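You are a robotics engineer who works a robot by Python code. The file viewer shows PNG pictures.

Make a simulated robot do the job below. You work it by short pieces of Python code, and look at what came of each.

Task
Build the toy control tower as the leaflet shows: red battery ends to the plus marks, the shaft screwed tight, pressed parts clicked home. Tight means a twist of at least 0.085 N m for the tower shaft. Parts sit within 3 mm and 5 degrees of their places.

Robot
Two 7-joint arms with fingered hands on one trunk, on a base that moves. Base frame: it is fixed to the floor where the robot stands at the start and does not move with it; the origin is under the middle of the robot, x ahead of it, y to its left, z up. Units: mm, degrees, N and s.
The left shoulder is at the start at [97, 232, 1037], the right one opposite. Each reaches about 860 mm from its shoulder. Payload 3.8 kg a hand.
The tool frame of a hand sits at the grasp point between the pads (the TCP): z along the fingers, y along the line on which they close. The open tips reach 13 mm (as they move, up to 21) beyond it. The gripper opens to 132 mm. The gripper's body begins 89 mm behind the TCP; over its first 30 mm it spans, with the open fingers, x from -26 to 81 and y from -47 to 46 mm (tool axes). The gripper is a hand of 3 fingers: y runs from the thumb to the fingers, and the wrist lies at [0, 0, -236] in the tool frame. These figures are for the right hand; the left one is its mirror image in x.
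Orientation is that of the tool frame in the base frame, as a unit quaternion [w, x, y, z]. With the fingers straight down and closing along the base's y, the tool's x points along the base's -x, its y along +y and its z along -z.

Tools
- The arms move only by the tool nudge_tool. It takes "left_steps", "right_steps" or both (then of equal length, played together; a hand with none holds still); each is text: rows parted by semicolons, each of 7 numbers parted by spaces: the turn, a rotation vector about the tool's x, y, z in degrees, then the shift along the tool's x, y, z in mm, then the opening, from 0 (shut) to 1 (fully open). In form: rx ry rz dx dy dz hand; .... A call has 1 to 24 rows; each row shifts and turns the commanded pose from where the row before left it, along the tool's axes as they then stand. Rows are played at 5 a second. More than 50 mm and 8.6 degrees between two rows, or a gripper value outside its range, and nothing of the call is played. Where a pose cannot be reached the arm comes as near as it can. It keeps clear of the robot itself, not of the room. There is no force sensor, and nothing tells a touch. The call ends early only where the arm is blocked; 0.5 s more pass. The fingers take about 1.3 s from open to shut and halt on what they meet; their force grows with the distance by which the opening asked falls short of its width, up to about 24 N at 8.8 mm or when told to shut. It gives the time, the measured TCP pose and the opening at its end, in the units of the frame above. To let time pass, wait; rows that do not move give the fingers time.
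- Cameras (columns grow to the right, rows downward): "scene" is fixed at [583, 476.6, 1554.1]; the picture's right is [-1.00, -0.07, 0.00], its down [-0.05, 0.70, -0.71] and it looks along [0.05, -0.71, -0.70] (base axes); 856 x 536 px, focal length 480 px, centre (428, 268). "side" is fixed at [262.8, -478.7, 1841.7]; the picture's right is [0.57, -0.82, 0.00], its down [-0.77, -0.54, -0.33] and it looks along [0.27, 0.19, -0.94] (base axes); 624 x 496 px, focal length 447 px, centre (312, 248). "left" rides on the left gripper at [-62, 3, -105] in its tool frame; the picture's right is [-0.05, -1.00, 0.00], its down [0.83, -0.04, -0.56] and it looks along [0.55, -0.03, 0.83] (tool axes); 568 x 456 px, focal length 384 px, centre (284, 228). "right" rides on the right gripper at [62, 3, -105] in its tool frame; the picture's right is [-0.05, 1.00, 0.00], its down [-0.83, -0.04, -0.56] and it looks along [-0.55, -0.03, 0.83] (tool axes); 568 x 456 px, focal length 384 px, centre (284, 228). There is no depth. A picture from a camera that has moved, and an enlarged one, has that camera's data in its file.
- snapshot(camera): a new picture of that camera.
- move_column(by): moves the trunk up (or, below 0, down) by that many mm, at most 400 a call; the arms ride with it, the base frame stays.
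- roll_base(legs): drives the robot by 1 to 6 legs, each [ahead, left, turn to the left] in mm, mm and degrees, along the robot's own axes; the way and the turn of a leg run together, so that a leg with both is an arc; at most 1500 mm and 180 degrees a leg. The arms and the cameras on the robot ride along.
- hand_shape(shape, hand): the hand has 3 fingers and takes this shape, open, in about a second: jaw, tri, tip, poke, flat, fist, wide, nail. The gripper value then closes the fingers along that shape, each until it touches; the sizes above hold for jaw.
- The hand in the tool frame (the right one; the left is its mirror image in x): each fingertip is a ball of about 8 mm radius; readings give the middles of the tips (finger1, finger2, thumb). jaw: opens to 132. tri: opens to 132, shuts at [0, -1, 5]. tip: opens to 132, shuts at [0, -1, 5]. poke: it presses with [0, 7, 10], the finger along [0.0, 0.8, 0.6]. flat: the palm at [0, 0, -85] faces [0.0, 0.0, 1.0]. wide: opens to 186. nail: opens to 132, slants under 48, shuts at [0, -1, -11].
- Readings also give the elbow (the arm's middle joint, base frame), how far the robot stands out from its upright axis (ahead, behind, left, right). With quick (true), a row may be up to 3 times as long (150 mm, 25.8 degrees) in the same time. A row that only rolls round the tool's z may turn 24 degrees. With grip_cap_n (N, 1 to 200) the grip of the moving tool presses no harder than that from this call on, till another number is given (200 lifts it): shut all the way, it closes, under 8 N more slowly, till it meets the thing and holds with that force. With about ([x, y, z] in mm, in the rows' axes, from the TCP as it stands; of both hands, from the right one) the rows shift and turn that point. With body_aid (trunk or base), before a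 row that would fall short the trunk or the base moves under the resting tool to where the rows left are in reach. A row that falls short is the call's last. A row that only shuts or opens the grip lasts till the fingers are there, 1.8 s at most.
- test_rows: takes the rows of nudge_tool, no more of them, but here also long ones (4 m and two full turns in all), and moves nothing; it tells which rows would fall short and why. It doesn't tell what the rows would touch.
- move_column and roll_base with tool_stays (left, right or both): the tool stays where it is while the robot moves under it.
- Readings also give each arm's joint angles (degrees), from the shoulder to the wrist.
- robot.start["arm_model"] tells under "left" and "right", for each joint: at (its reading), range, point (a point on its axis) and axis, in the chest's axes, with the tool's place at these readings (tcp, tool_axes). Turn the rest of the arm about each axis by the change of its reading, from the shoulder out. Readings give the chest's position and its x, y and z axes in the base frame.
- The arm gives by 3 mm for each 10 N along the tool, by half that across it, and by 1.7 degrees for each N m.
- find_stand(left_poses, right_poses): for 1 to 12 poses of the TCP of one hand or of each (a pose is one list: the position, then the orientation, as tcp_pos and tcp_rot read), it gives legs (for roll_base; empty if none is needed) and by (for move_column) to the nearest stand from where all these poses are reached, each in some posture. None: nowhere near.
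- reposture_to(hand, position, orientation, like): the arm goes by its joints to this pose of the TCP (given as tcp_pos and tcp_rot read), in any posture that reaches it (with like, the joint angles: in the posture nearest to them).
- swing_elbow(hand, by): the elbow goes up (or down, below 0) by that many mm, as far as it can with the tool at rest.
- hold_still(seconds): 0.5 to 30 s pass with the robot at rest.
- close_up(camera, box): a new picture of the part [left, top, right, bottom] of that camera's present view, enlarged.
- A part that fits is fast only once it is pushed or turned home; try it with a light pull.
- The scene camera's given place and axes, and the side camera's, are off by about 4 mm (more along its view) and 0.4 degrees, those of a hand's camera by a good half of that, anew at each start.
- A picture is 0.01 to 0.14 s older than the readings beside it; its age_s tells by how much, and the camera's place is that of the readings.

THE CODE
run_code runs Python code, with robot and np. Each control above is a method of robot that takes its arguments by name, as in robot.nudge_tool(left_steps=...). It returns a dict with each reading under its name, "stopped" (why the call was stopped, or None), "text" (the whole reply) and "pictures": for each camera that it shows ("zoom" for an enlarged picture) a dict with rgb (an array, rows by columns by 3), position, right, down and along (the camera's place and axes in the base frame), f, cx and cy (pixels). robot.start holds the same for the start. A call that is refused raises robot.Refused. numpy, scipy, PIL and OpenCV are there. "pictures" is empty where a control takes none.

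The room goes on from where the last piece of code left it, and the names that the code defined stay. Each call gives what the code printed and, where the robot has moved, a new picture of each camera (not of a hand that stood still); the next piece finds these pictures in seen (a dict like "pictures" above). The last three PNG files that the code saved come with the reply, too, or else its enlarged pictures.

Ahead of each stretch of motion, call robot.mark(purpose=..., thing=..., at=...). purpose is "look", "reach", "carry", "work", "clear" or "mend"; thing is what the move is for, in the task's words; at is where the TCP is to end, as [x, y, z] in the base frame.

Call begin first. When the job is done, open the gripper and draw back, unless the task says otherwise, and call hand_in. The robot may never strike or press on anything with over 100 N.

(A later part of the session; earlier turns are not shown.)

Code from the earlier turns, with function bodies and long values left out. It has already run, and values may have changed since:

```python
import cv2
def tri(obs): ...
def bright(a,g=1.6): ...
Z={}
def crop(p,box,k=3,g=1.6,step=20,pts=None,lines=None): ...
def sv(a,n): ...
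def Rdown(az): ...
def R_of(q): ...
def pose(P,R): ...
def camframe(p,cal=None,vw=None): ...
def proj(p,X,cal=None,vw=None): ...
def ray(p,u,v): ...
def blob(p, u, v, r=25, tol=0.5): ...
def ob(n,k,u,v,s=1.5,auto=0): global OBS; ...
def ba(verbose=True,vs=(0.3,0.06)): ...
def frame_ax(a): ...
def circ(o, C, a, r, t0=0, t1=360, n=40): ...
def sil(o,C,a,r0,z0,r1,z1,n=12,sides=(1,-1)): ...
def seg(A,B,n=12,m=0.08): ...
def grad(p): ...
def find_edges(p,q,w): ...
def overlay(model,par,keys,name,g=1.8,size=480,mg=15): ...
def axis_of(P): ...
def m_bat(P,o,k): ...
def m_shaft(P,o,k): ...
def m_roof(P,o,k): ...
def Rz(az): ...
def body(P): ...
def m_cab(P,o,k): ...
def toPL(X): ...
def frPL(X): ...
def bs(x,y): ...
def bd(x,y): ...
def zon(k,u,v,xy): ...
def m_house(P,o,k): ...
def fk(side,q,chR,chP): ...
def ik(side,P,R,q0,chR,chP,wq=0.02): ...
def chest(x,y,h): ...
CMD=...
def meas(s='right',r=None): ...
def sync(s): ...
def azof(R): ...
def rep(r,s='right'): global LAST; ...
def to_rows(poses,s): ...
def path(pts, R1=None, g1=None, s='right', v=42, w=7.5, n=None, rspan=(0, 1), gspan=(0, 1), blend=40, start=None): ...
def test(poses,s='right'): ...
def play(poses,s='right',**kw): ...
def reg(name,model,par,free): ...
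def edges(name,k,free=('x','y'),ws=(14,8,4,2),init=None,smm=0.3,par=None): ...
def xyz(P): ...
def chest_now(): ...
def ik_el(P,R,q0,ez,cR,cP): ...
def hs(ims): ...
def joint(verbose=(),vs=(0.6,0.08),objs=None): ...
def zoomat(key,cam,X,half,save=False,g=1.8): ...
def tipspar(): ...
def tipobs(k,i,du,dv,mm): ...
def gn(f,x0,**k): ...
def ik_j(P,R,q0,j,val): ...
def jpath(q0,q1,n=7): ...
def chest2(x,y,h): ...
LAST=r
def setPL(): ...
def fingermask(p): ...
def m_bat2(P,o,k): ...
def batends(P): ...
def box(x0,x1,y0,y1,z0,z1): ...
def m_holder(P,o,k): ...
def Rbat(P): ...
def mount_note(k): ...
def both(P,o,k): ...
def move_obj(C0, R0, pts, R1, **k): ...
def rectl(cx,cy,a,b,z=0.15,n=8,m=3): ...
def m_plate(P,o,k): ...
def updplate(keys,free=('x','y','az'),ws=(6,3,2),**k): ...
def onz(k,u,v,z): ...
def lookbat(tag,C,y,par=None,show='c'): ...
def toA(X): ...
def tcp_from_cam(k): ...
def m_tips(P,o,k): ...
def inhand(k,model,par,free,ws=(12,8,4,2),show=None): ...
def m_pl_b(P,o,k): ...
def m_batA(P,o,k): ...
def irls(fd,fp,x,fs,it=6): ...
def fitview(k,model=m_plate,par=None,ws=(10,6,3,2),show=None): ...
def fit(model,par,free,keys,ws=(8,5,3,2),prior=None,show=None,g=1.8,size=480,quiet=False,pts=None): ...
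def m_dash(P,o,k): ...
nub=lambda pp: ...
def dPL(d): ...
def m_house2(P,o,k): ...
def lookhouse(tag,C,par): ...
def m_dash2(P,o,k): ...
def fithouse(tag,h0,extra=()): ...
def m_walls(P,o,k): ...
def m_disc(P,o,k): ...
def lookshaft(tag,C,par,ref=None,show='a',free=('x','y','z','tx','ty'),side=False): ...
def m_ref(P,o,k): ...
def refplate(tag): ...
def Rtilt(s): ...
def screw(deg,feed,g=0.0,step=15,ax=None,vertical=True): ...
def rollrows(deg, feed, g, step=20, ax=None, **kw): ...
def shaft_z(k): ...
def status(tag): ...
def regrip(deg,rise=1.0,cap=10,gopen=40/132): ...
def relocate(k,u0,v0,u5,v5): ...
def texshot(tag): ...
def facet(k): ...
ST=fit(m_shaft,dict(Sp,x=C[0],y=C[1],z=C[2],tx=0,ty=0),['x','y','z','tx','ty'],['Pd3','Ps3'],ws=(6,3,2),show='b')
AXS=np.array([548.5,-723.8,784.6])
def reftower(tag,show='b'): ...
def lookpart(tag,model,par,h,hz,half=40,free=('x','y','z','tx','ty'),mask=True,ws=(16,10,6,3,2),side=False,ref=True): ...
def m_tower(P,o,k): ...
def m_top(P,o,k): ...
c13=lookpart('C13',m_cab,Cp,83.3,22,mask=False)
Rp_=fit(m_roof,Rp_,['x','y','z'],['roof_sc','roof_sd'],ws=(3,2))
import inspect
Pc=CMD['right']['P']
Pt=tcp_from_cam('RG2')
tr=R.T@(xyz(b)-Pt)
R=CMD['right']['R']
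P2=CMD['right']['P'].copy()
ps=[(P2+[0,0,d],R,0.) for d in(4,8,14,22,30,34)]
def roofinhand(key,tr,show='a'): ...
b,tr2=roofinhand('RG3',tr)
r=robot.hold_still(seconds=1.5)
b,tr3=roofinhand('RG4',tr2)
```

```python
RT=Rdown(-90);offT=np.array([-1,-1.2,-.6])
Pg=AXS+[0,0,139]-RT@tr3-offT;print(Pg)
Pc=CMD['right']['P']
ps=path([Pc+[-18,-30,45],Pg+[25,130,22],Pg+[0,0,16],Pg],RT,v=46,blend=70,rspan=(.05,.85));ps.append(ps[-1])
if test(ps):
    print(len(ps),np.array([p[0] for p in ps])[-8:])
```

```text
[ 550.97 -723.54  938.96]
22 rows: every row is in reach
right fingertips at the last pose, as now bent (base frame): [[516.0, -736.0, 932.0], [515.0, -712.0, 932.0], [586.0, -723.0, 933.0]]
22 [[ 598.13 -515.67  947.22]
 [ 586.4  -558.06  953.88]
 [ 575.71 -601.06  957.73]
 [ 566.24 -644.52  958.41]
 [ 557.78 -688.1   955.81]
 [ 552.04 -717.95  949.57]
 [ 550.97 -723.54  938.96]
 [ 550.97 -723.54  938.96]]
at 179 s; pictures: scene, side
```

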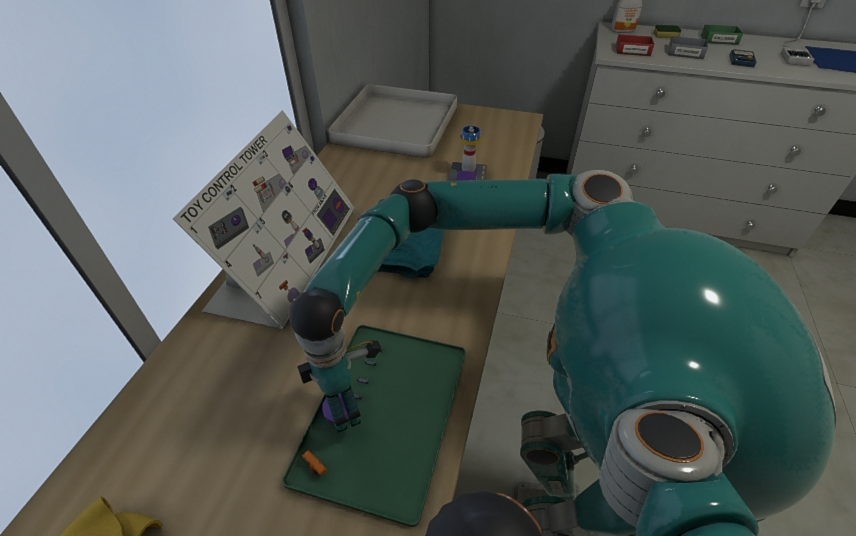

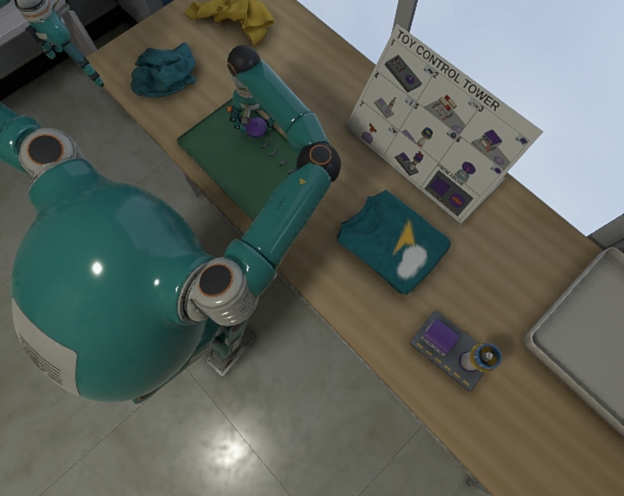

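```python
r=play(ps)
s=lookpart('RT1',m_roof,Rp_,139,12,half=48,ws=(10,6,3,2))
```

```text
t 183.7 stop None | P [ 550.7 -724.7  937. ] az -89.7 err [-0.27 -1.16 -1.96] rot [ 0.08 -0.08  0.32] gap 52.2
   q [95.9, 122.8, -72.6, 63.9, -69.1, 95.4, -34.0] elbow [319.3, -536.8, 1135.5] tips [[11.9, 35.3, 4.1], [-11.7, 34.7, 5.1], [0.0, -34.9, 3.1]]
plate {'x': 0.02, 'y': -0.13, 'az': 0.0}
view RT1k [ 1.6  -0.92 -0.57  0.04  0.06  0.05] med 0.21 n 68
{'x': 549.25, 'y': -723.92, 'z': 921.89, 'tx': -0.5, 'ty': -0.04} sd [0.05 0.05 0.06 0.18 0.14] med 0.23 n 149
tcp-cmd [-0.83 -1.29 -1.77] in tool [-0.89  0.9  15.3 ] | rel. to shaft foot [  0.75  -0.12 137.29]
at 184 s; pictures: scene, right, side, b.png, a.png
```

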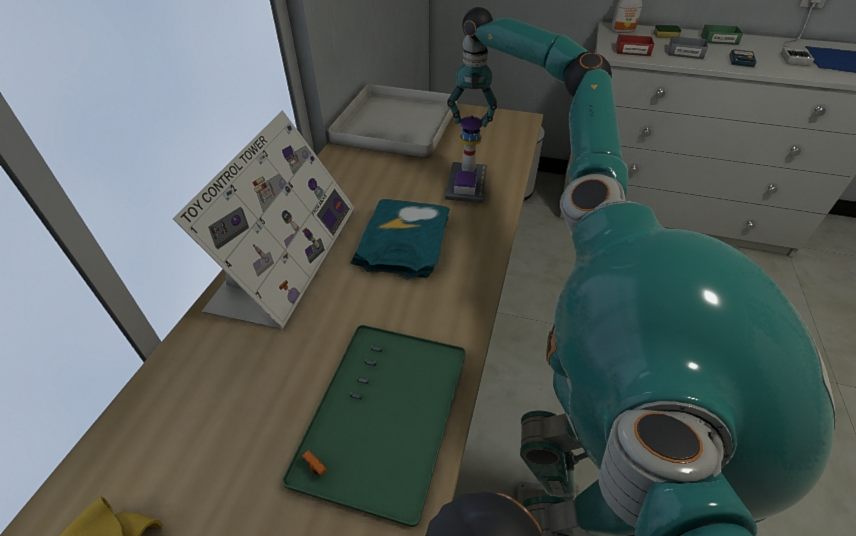

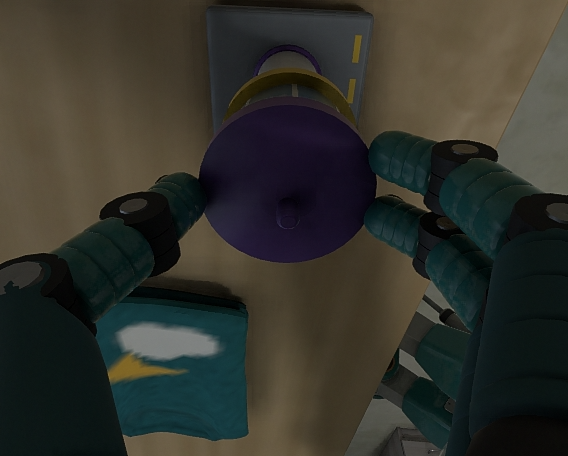

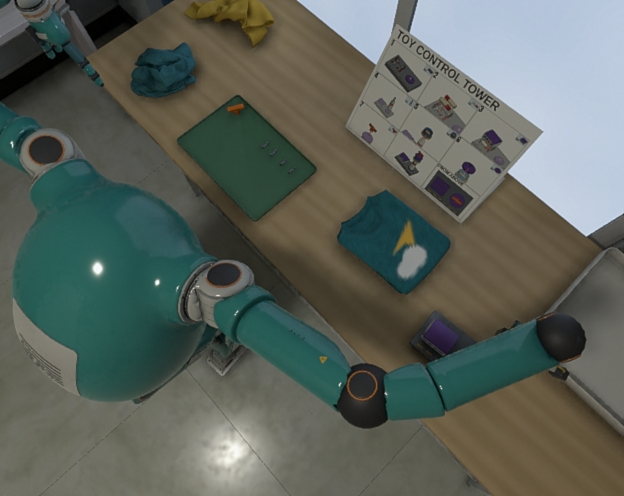

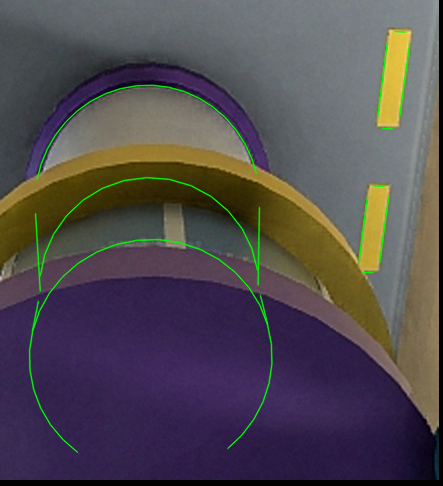

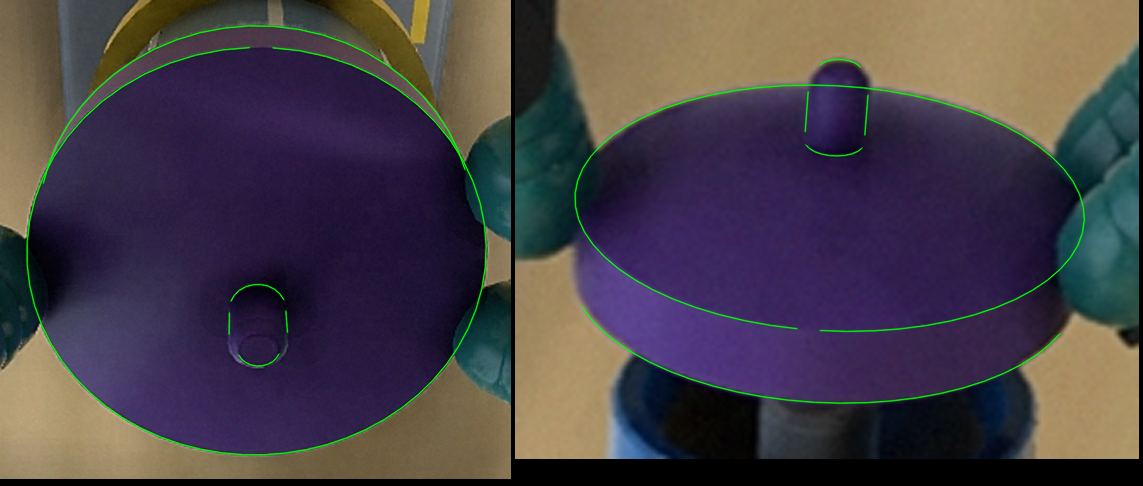

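```python
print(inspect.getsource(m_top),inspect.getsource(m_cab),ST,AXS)
sc=fit(m_roof,s,['x','z'],['RT1s'],ws=(4,3,2),g=2.2);print(xyz(sc)-AXS)
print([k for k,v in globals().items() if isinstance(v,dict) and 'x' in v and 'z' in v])
def m_both(P,o,k): return m_roof(s,o,k)+m_top(ST,o,k)
overlay(m_both,{},['RT1s'],'a',2.2,size=700)
sv(bright(Z['RT1s']['rgb'],2.2),'b')
```

```text
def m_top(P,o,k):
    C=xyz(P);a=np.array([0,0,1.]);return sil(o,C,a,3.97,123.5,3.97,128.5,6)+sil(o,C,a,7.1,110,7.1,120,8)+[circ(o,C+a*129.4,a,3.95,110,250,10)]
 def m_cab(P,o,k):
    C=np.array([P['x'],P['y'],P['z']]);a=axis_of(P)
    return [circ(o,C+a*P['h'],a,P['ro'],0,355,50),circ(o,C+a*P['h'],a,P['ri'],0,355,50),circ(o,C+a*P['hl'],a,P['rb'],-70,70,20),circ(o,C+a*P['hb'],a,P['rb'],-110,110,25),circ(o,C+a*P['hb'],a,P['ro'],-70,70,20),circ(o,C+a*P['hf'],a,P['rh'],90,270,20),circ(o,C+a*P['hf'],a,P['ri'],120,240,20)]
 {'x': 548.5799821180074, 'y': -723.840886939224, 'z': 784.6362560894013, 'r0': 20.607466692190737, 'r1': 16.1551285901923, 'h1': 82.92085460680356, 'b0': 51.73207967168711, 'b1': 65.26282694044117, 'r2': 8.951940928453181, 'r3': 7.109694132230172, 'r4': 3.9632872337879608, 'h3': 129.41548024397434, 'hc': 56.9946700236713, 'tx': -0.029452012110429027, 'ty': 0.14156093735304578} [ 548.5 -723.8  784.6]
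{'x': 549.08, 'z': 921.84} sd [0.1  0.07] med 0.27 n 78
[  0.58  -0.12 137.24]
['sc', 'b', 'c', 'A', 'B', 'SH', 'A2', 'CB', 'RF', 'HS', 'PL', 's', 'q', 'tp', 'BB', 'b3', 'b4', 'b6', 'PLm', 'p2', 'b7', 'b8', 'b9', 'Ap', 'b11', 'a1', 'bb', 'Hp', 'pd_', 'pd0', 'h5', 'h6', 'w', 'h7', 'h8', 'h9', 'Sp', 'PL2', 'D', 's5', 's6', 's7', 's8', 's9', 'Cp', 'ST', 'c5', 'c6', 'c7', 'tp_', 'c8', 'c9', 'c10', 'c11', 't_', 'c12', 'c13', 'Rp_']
at 184 s; pictures: a.png, b.png
```

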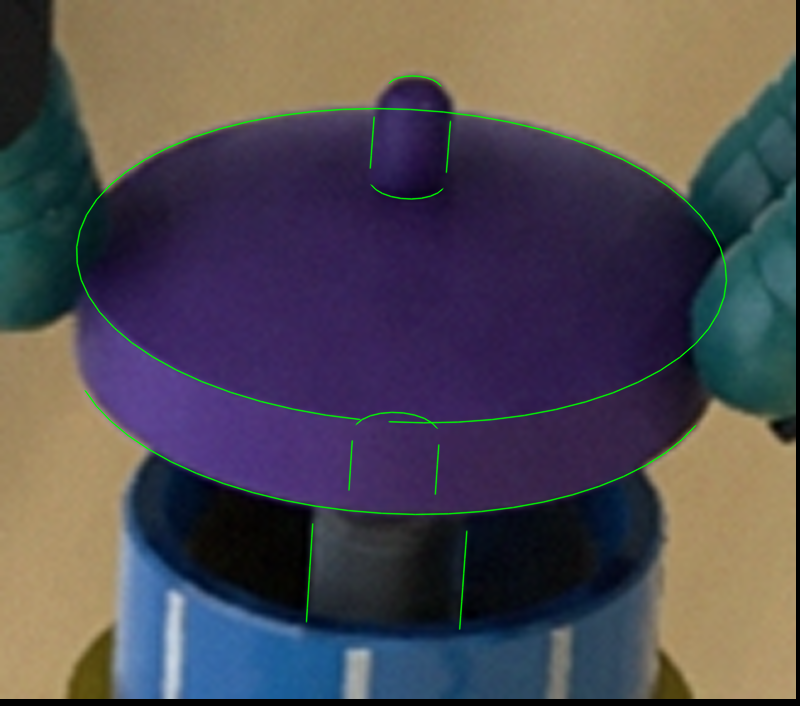

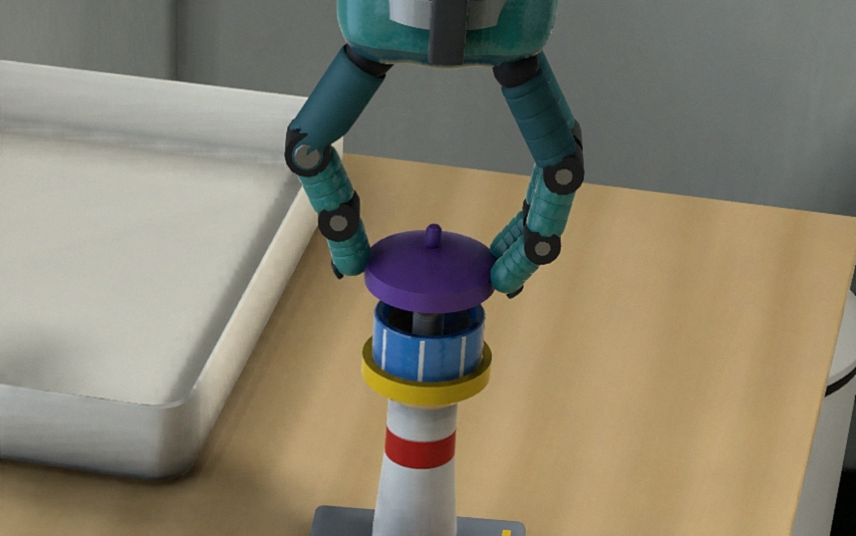

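```python
Pc=CMD['right']['P'].copy();c=np.array([-0.5,0.35,0])
ps=[(Pc+c+[0,0,-d],RT,0.) for d in(2.5,5.5,8.5,11.5,14,14)]
r=play(ps)
s=lookpart('RT2',m_roof,Rp_,124,12,half=48,ws=(10,6,3,2))
```

```text
t 185.0 stop None | P [ 549.2 -723.3  922.6] az -89.7 err [-1.27 -0.11 -2.36] rot [-0.    0.    0.32] gap 52.2
   q [95.2, 123.3, -74.8, 65.7, -67.7, 92.6, -33.6] elbow [319.5, -537.0, 1134.2] tips [[11.9, 35.3, 4.1], [-11.7, 34.7, 5.1], [0.0, -34.9, 3.1]]
plate {'x': -0.0, 'y': -0.15, 'az': -0.02}
view RT2k [ 0.51 -1.48 -0.62  0.07  0.01  0.03] med 0.17 n 53
{'x': 548.85, 'y': -723.59, 'z': 908.4, 'tx': -0.08, 'ty': -0.08} sd [0.07 0.06 0.06 0.22 0.17] med 0.37 n 142
tcp-cmd [-0.81 -0.83 -2.42] in tool [-0.43  0.81 14.13] | rel. to shaft foot [  0.35   0.21 123.8 ]
at 185 s; pictures: scene, right, side, b.png, a.png
```

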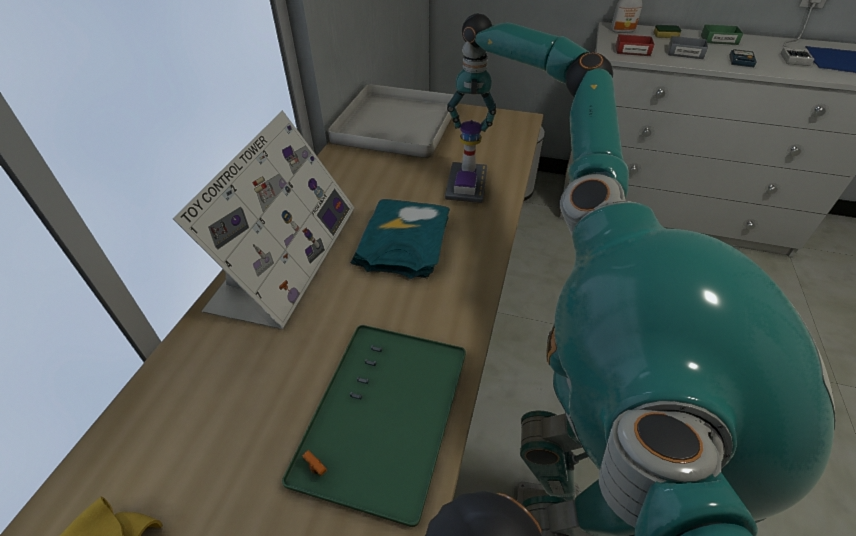

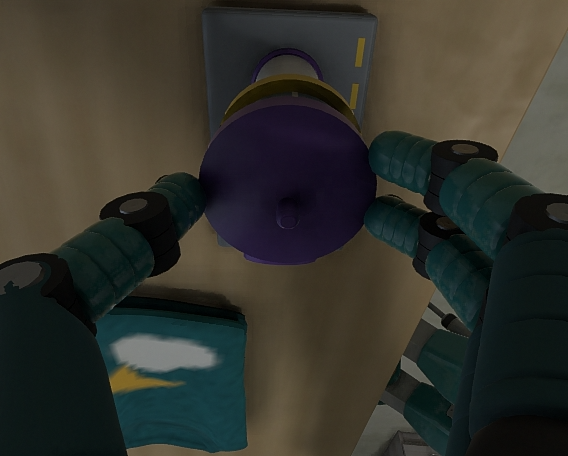

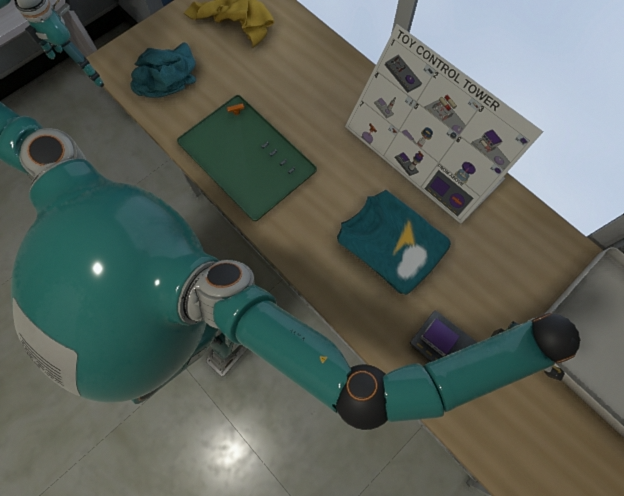

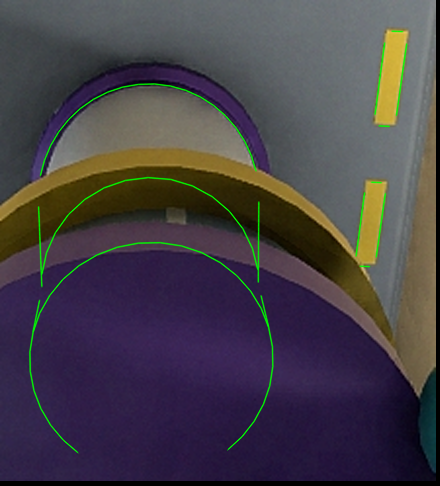

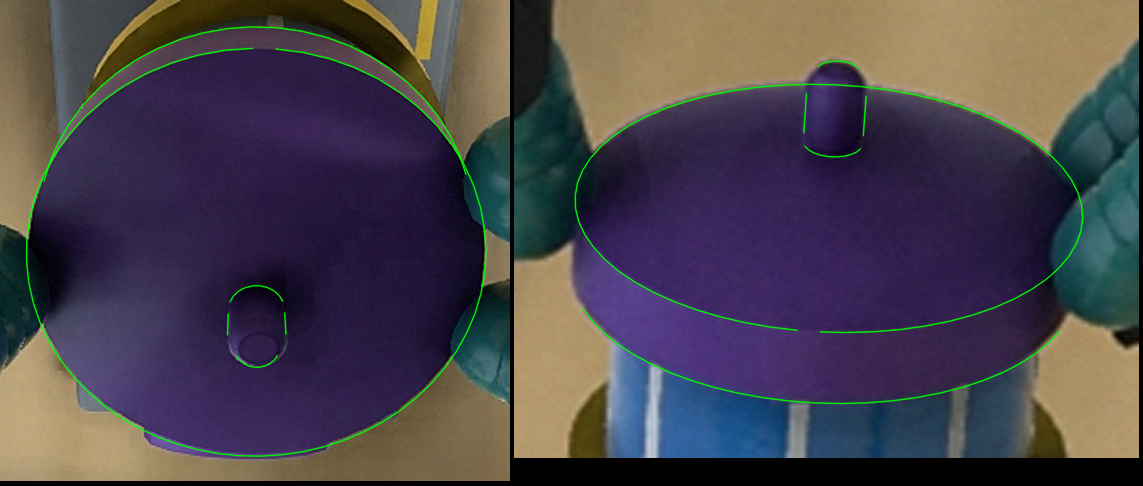

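```python
robot.mark(purpose='work',thing='roof',at=[549,-723,920])
Pc=CMD['right']['P'].copy();PRF=Pc.copy()
ps=[(Pc+[0,0,-d],RT,0.) for d in(1.5,3.5,5.5,7.5,9,9)]
r=play(ps,grip_cap_n=20)
s=lookpart('RT3',m_roof,Rp_,122,12,half=48,ws=(10,6,3,2))
```

```text
t 186.3 stop None | P [ 551.3 -723.6  920.2] az -90.0 err [ 0.83 -0.41  4.24] rot [-0.16 -0.49  0.  ] gap 49.9
   q [95.0, 123.6, -75.6, 66.3, -67.1, 91.3, -33.6] elbow [316.3, -536.5, 1134.9] tips [[11.9, 33.5, 5.5], [-11.9, 32.9, 5.3], [-0.5, -33.2, 3.7]]
plate {'x': -0.01, 'y': -0.15, 'az': -0.02}
view RT3k [ 0.19 -0.78 -0.82  0.03  0.01  0.05] med 0.23 n 69
{'x': 548.55, 'y': -723.9, 'z': 907.12, 'tx': 0.03, 'ty': -0.24} sd [0.05 0.05 0.06 0.19 0.14] med 0.23 n 143
tcp-cmd [-0.53 -1.08  3.99] in tool [-0.4   1.49 12.81] | rel. to shaft foot [  0.05  -0.1  122.52]
at 186 s; pictures: scene, right, side, b.png, a.png
```

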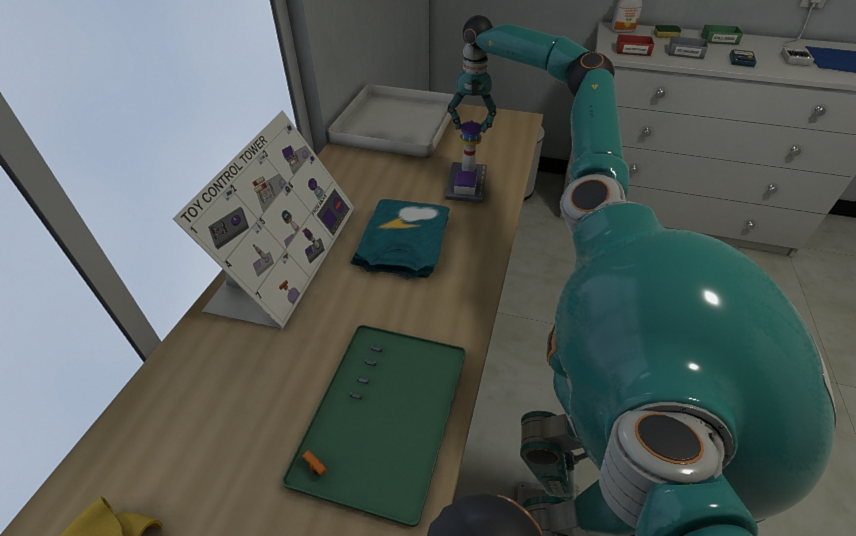

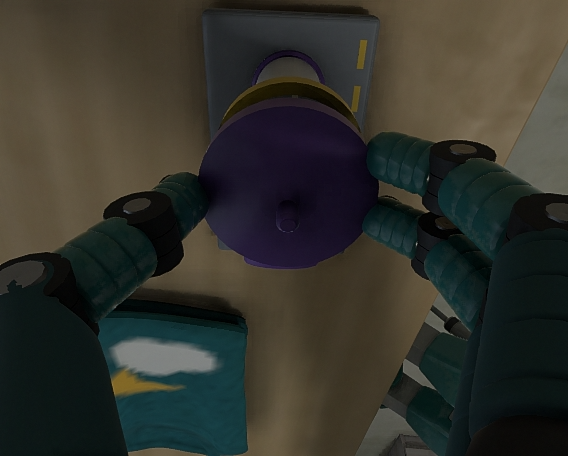

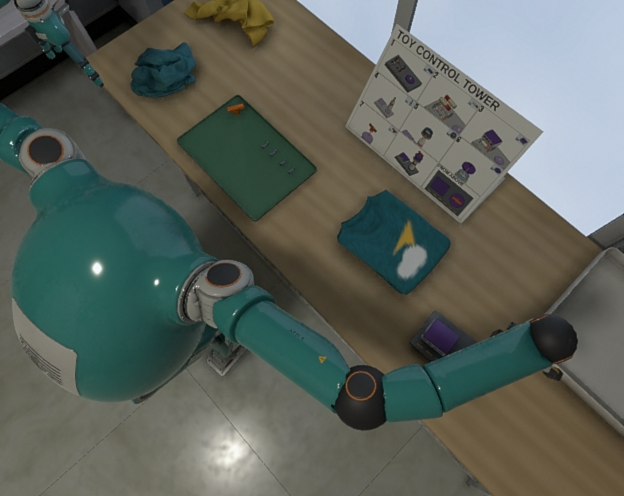

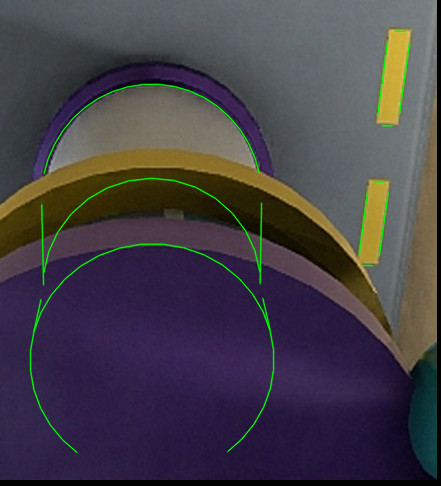

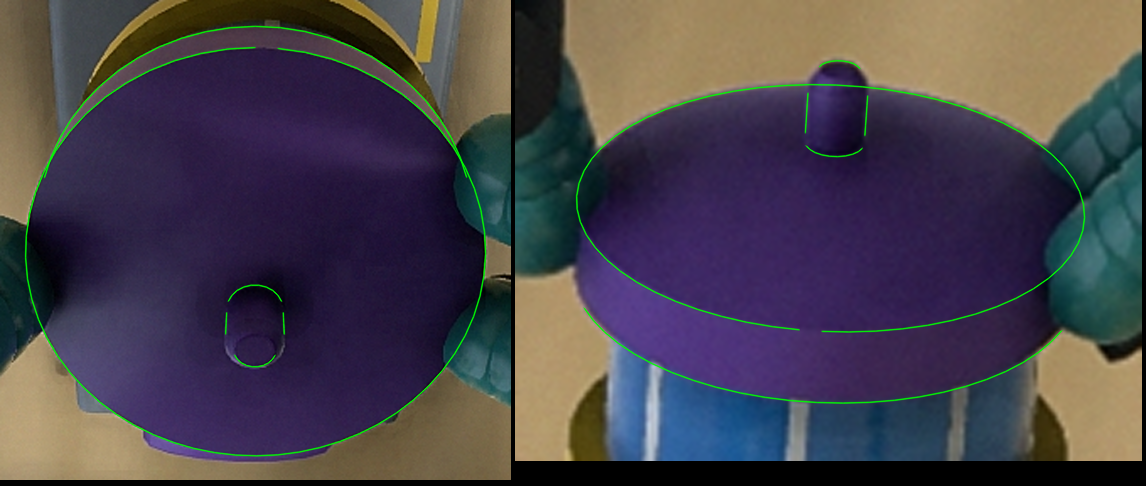

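```python
Pc=CMD['right']['P'].copy()
ps=[(Pc+[0,0,d],RT,0.) for d in(3,6,8,9.5,9.5)]
r=play(ps,grip_cap_n=12)
s=lookpart('RT4',m_roof,Rp_,122.5,12,half=48,ws=(10,6,3,2))
a=hs([bright(Z[k]['rgb'][150:536,300:560],2.0) for k in('RT2s','RT3s','RT4s')]);sv(cv2.resize(a,None,fx=1.6,fy=1.6,interpolation=cv2.INTER_CUBIC),'c')
```

```text
t 187.4 stop None | P [ 551.  -723.   922.3] az -89.8 err [ 0.53  0.19 -3.16] rot [-0.08 -0.08  0.16] gap 50.3
   q [94.8, 123.4, -74.8, 65.8, -67.3, 92.3, -33.7] elbow [319.8, -538.6, 1135.0] tips [[12.4, 34.4, 4.9], [-12.1, 33.8, 4.8], [0.5, -33.2, 3.9]]
plate {'x': 0.01, 'y': -0.14, 'az': -0.01}
view RT4k [ 0.85 -0.45 -0.78  0.04  0.04  0.05] med 0.3 n 58
{'x': 548.66, 'y': -724.0, 'z': 907.28, 'tx': 0.12, 'ty': -0.45} sd [0.06 0.05 0.06 0.19 0.14] med 0.34 n 149
tcp-cmd [-0.6  -2.11 -3.11] in tool [-1.32  1.22 15.07] | rel. to shaft foot [  0.16  -0.2  122.68]
at 187 s; pictures: scene, side, b.png, a.png, c.png
```

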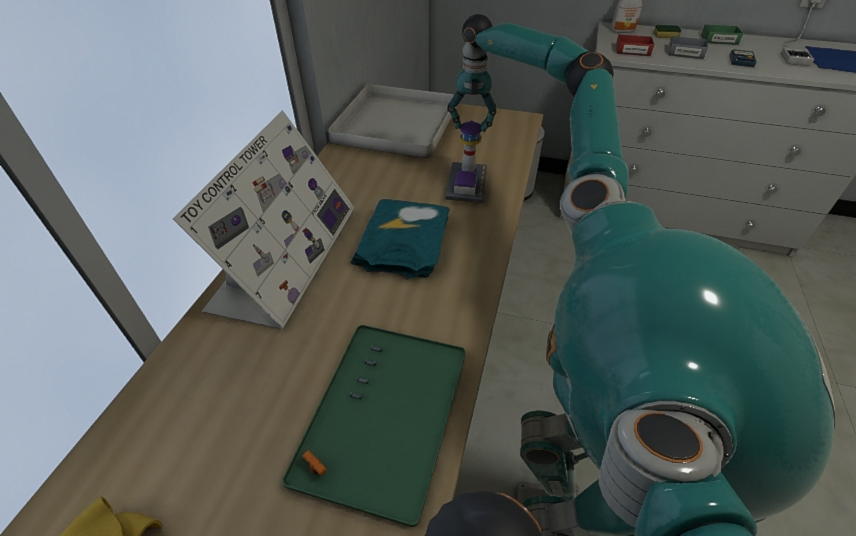

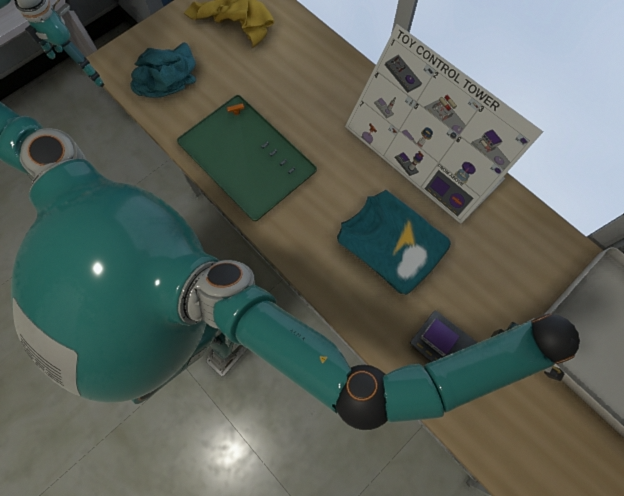

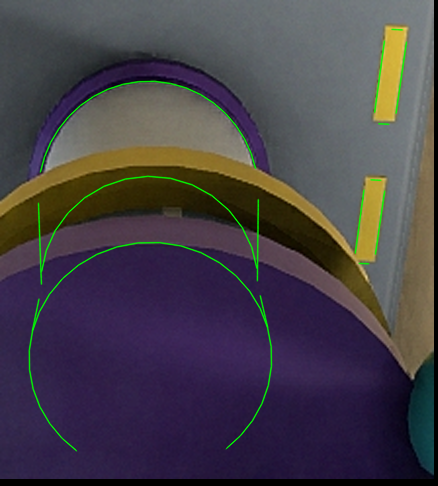

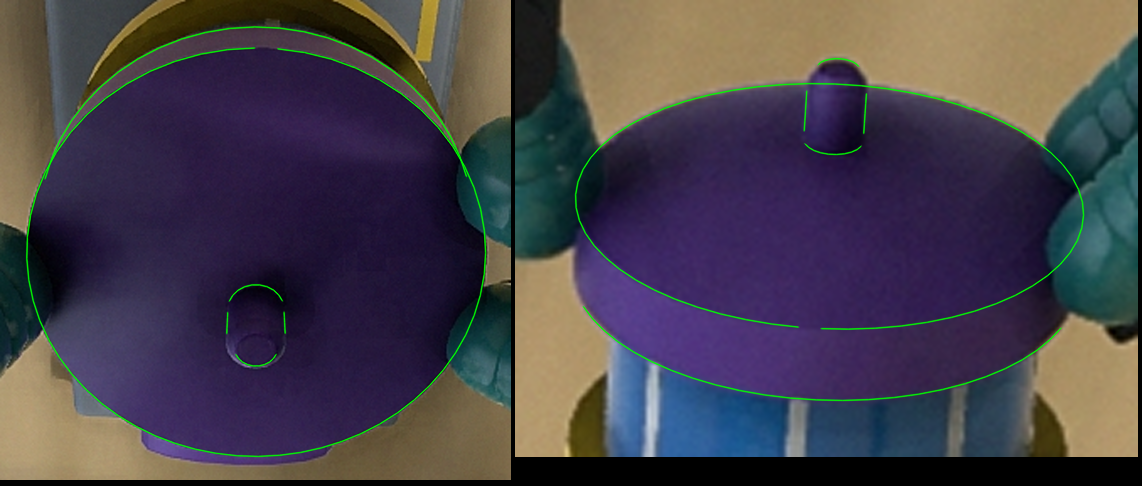

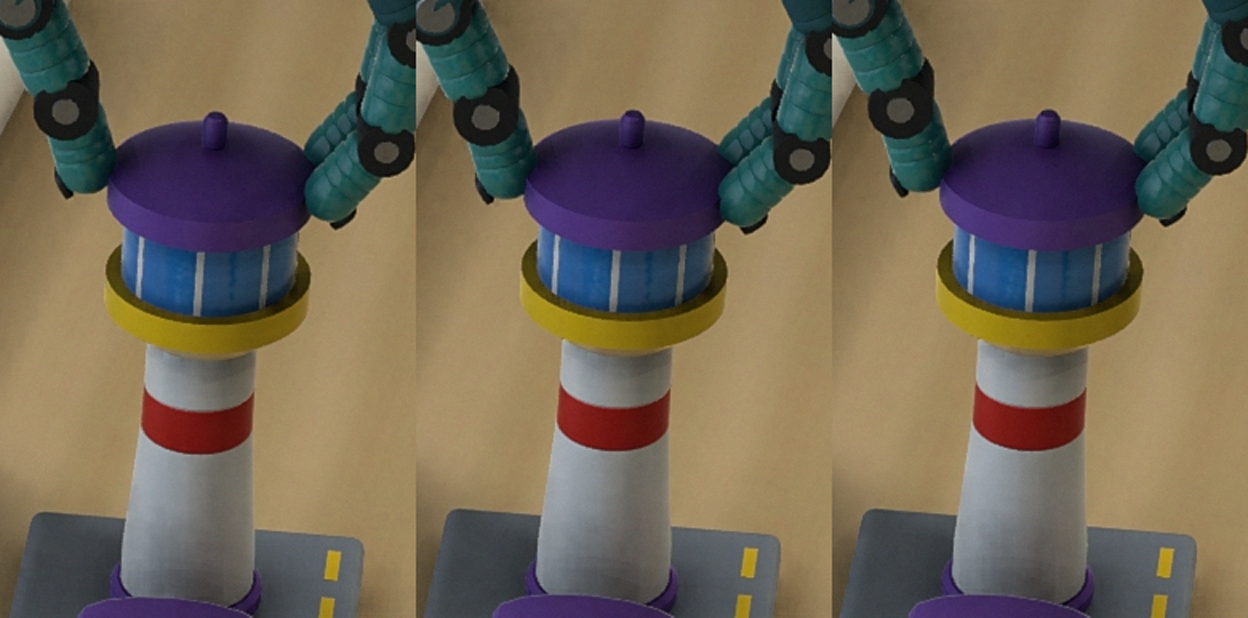

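```python
Pc=CMD['right']['P'].copy()
ps=[(Pc+[0,0,d],RT,0.) for d in(1.2,2.2,2.2)]
r=play(ps)
s=lookpart('RT5',m_roof,Rp_,123,12,half=48,ws=(10,6,3,2),ref=False)
for k in('RT3s','RT4s','RT5s'):
    print(k);c=fit(m_cab,dict(c13),['x','z'],[k],ws=(4,3,2),g=2.2)
    c=fit(m_roof,dict(s),['x','z'],[k],ws=(6,3,2),g=2.2)
a=hs([bright(Z[k]['rgb'][150:536,300:560],2.0) for k in('RT3s','RT4s','RT5s')]);sv(cv2.resize(a,None,fx=1.6,fy=1.6,interpolation=cv2.INTER_CUBIC),'c')
```

```text
t 188.1 stop None | P [ 551.  -724.1  923.4] az -89.8 err [ 0.53 -0.91 -4.26] rot [-0.08 -0.24  0.16] gap 50.5
   q [94.8, 123.3, -74.3, 65.5, -67.5, 92.6, -33.8] elbow [318.0, -535.3, 1135.8] tips [[12.4, 34.4, 4.9], [-12.1, 33.8, 4.8], [0.5, -33.2, 3.9]]
{'x': 549.23, 'y': -723.16, 'z': 908.96, 'tx': 0.56, 'ty': 0.37} sd [0.06 0.05 0.06 0.21 0.16] med 0.37 n 145
tcp-cmd [-0.01 -0.95 -3.89] in tool [-1.    1.28 14.8 ] | rel. to shaft foot [  0.73   0.64 124.36]
RT3s
{'x': 548.64, 'z': 866.96} sd [0.14 0.09] med 0.28 n 60
{'x': 548.4, 'z': 907.76} sd [0.12 0.08] med 0.53 n 76
RT4s
{'x': 548.7, 'z': 867.07} sd [0.12 0.09] med 0.24 n 61
{'x': 548.43, 'z': 907.88} sd [0.12 0.08] med 0.5 n 70
RT5s
{'x': 549.37, 'z': 868.33} sd [0.12 0.08] med 0.35 n 63
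{'x': 549.29, 'z': 909.05} sd [0.12 0.08] med 0.41 n 69
at 188 s; pictures: scene, side, a.png, c.png
```

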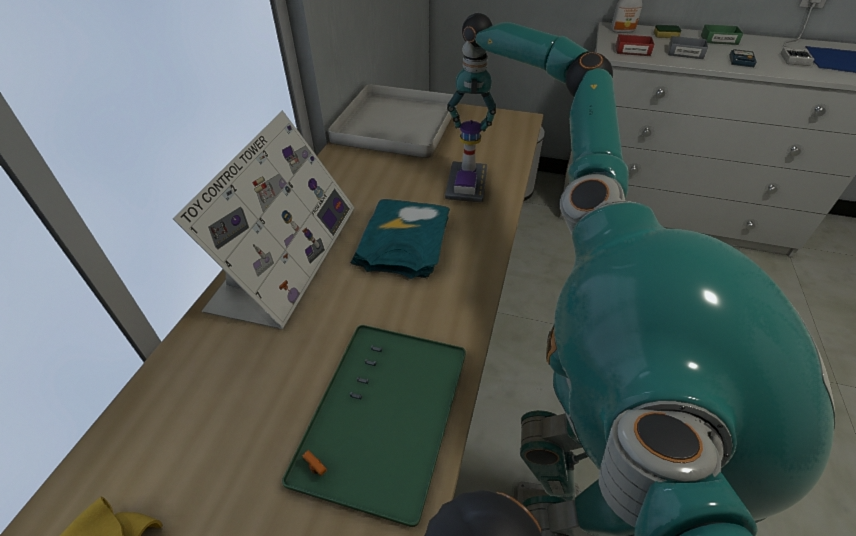

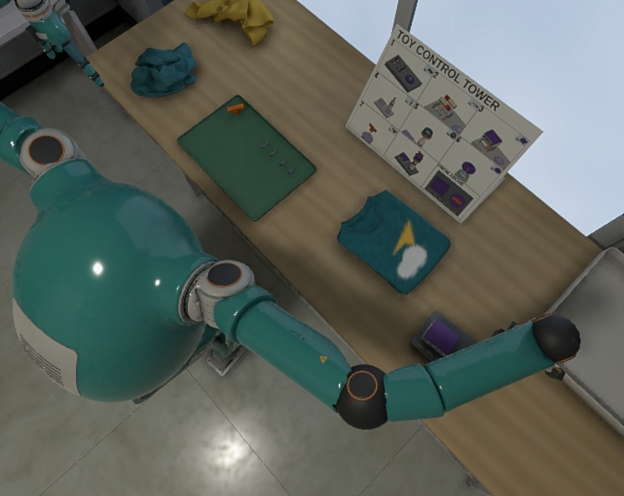

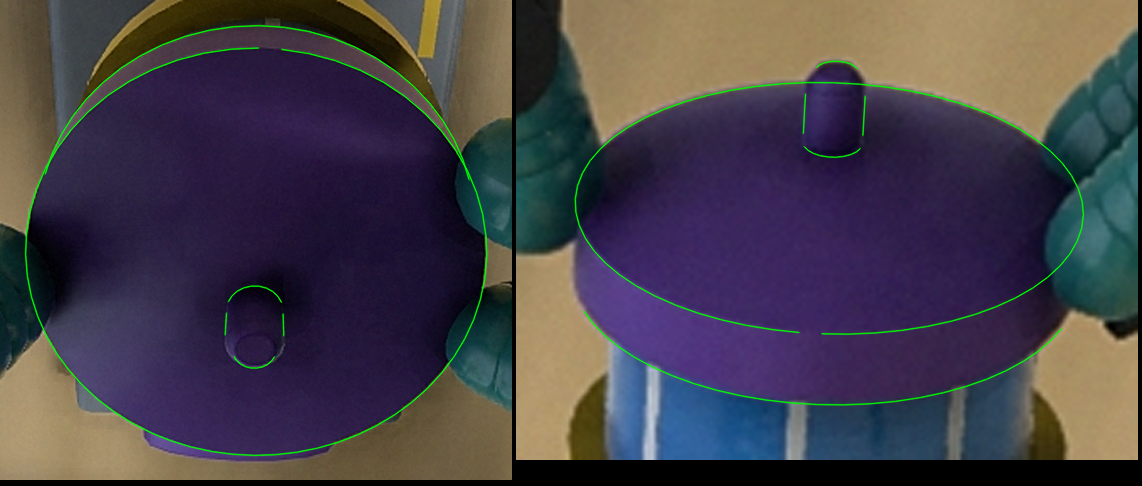

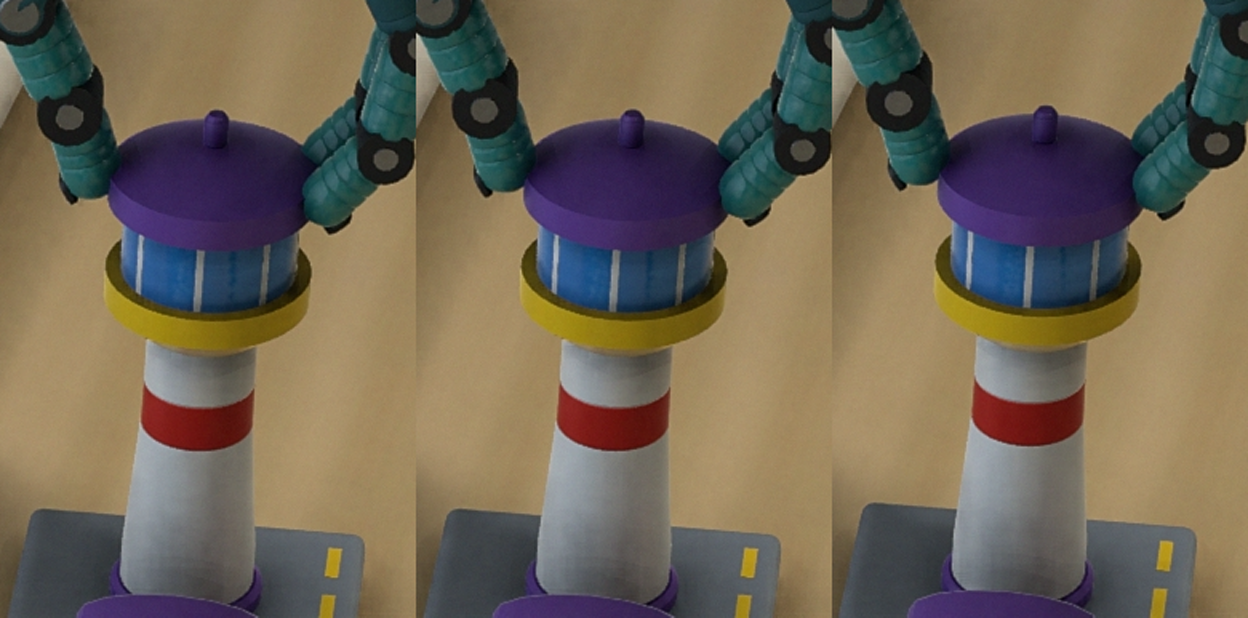

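```python
Pc=CMD['right']['P'].copy()
r=play([(Pc+[0,0,-d],RT,0.) for d in(2,4)])
zoomat('RDs','scene',[789.5,155,782],30,False);zoomat('RDd','side',[789.5,155,782],30,False)
for k in('RDs','RDd'):
    u,v=proj(Z[k],[789.5,155,782]);print(k,u,v,Z[k]['rgb'].shape)
u,v=proj(Z['RDs'],[789.5,155,782]);sv(crop(Z['RDs'],[u-110,v-110,u+110,v+110],4,1.8),'a')
u,v=proj(Z['RDd'],[789.5,155,782]);sv(crop(Z['RDd'],[u-80,v-80,u+80,v+80],5,1.8),'b')
print([ (k,Z[k]['cam']) for k in Z if k.startswith(('RD','rad','R4'))])
```

```text
t 188.9 stop None | P [ 549.5 -724.5  921.6] az -89.9 err [-0.97 -1.31 -2.06] rot [-0.08 -0.24  0.08] gap 50.5
   q [94.7, 123.5, -74.8, 65.8, -67.2, 92.1, -33.8] elbow [316.8, -536.4, 1134.5] tips [[12.4, 34.4, 4.9], [-12.1, 33.8, 4.8], [0.5, -33.2, 3.9]]
RDs 431.11952383561174 270.6459842631368 (536, 856, 3)
RDd 317.7786525516714 252.6766925920141 (496, 624, 3)
[('rad_sc', 'scene'), ('rad_sd', 'side'), ('RD2', 'right'), ('RD4', 'right'), ('R4', 'right'), ('rad_sc2', 'scene'), ('rad_sd2', 'side'), ('RDs', 'scene'), ('RDd', 'side')]
at 189 s; pictures: scene, side, a.png, b.png
```

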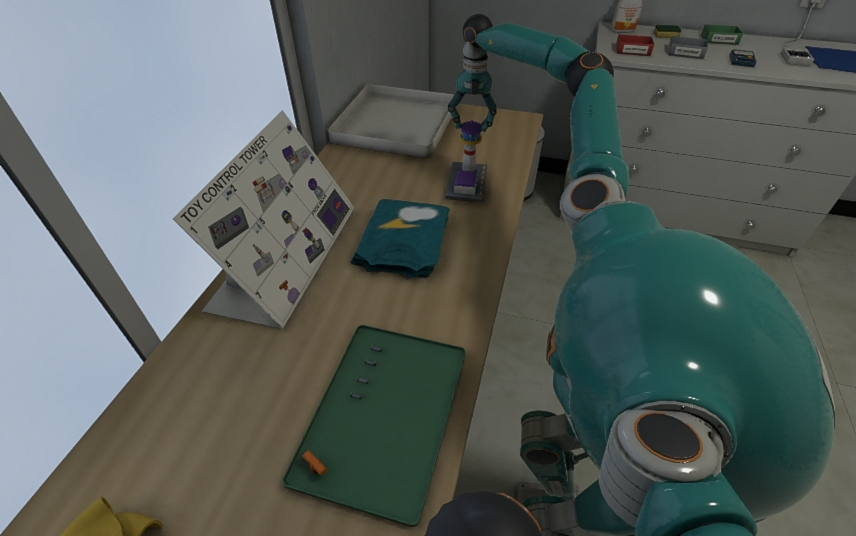

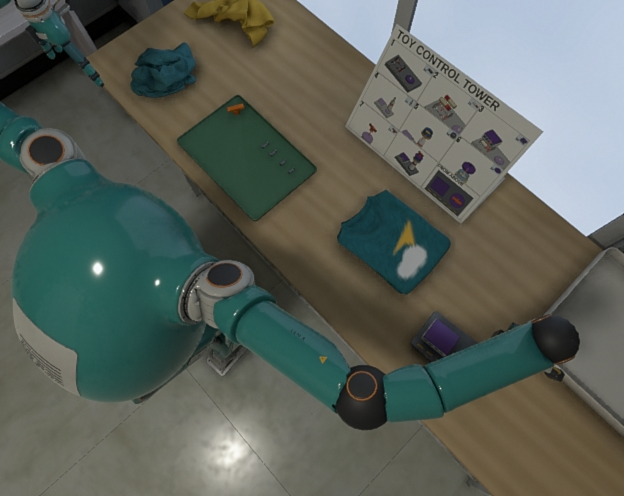

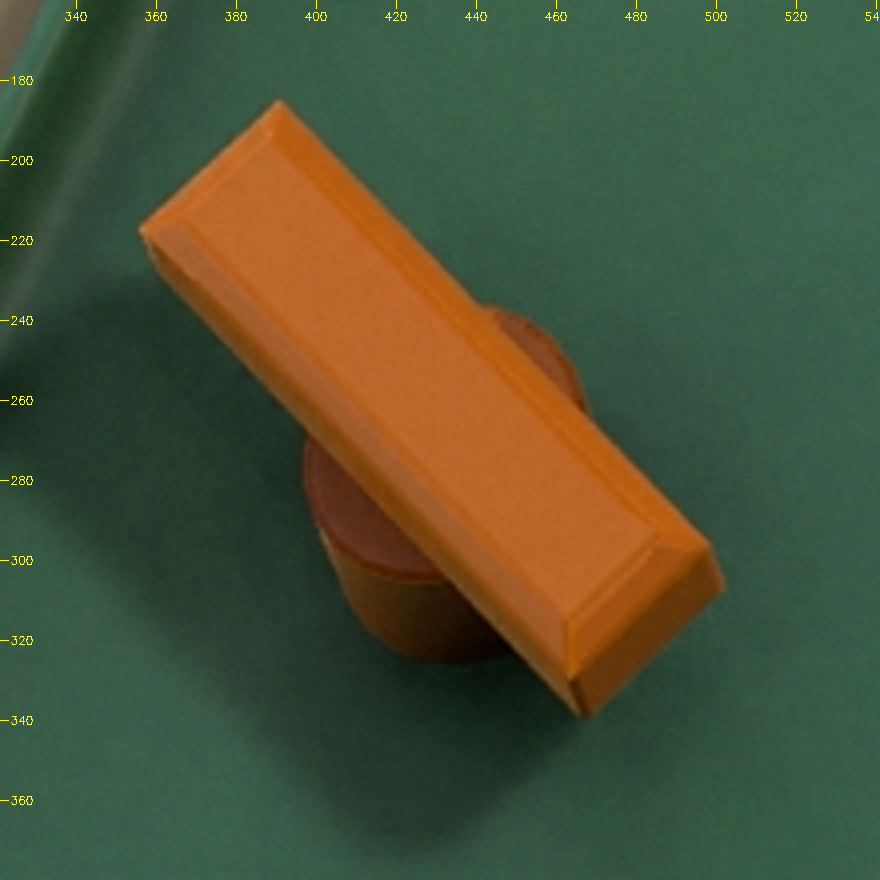

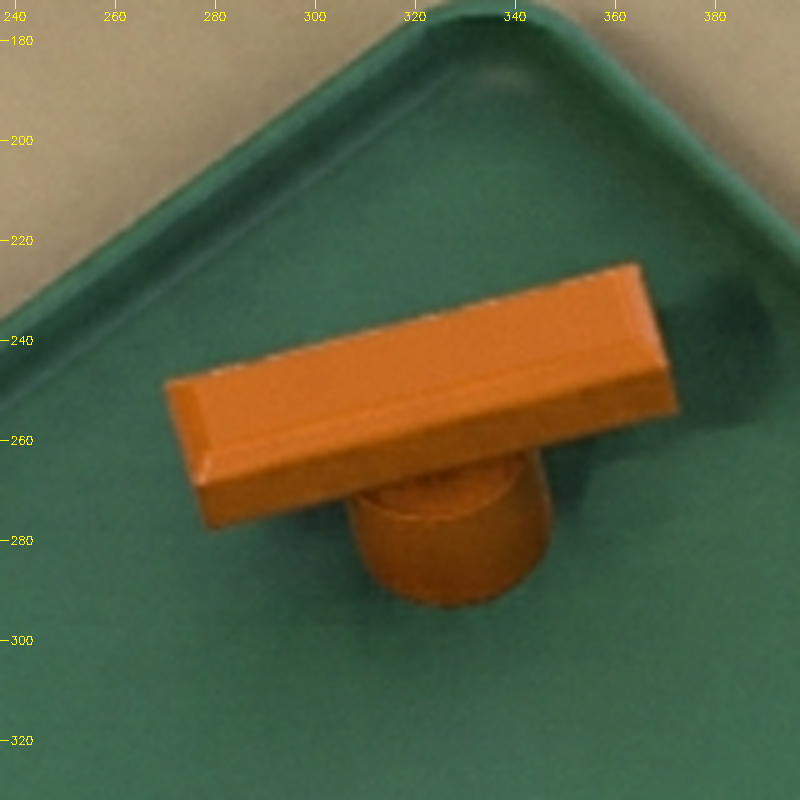

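```python
cs={'A':((356,217.3),(364.5,224.5)),'B':((391,185),(370.5,245)),'C':((498.5,296),(276,269)),'D':((462.5,329.3),(270,248.5)),'C2':((502.5,307.5),(278.3,278))}
X={}
for k,(a,b_) in cs.items():
    X[k],e=tri([(Z['RDs'],*a),(Z['RDd'],*b_)]);print(k,X[k],e)
cen=np.mean([X[k] for k in 'ABCD'],0);d=(X['A']+X['B']-X['C']-X['D'])/2
print(cen,np.linalg.norm(d),np.degrees(np.arctan2(d[1],d[0])),np.linalg.norm(X['A']-X['B']))
def m_radar(P,o,k):
    C,R=body(P);a=R[:,2];L,W=P['L']/2,P['W']/2;T=lambda x,y,z:C+R@np.array([x,y,z]);ol=R.T@(o-C);out=[]
    cn=[(L,W),(-L,W),(-L,-W),(L,-W)];nr=[(0,1),(-1,0),(0,-1),(1,0)]
    for i in range(4):
        p,q,n=cn[i],cn[(i+1)%4],nr[i];vis=(ol[0]-p[0])*n[0]+(ol[1]-p[1])*n[1];m=16 if n[0]==0 else 6
        el=np.degrees(np.arctan2(vis,ol[2]-P['z1']))
        if el>-35: out.append(seg(T(*p,P['z1']),T(*q,P['z1']),m))
        if el>8: out.append(seg(T(*p,P['z0']),T(*q,P['z0']),m))
    hub=[circ(o,C,a,P['rh'],-75,75,16),circ(o,C+a*P['hh'],a,P['rh'],-60,60,12)]+sil(o,C,a,P['rh'],1,P['rh'],P['hh']-1,6)
    return out+hub
Ra=dict(x=cen[0],y=cen[1],z=763.7,az=np.degrees(np.arctan2(d[1],d[0])),L=np.linalg.norm(d),W=np.linalg.norm(X['A']-X['B']),z1=cen[2]-763.7,z0=X['C2'][2]-763.7,rh=10,hh=17,tx=0,ty=0)
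overlay(m_radar,Ra,['RDs','RDd','RD2','RD4'],'a',1.8,size=330)
```

```text
A [812.29 143.82 786.76] [0.1, 0.1]
B [804.8  134.3  786.87] [0.0, 0.0]
C [768.55 162.56 786.93] [0.0, 0.0]
D [776.05 172.02 787.  ] [0.1, 0.1]
C2 [768.5  162.73 779.96] [0.0, 0.0]
[790.42 153.17 786.89] 45.938914999277344 -37.91499046059594 12.111424737976243
at 189 s; pictures: a.png
```

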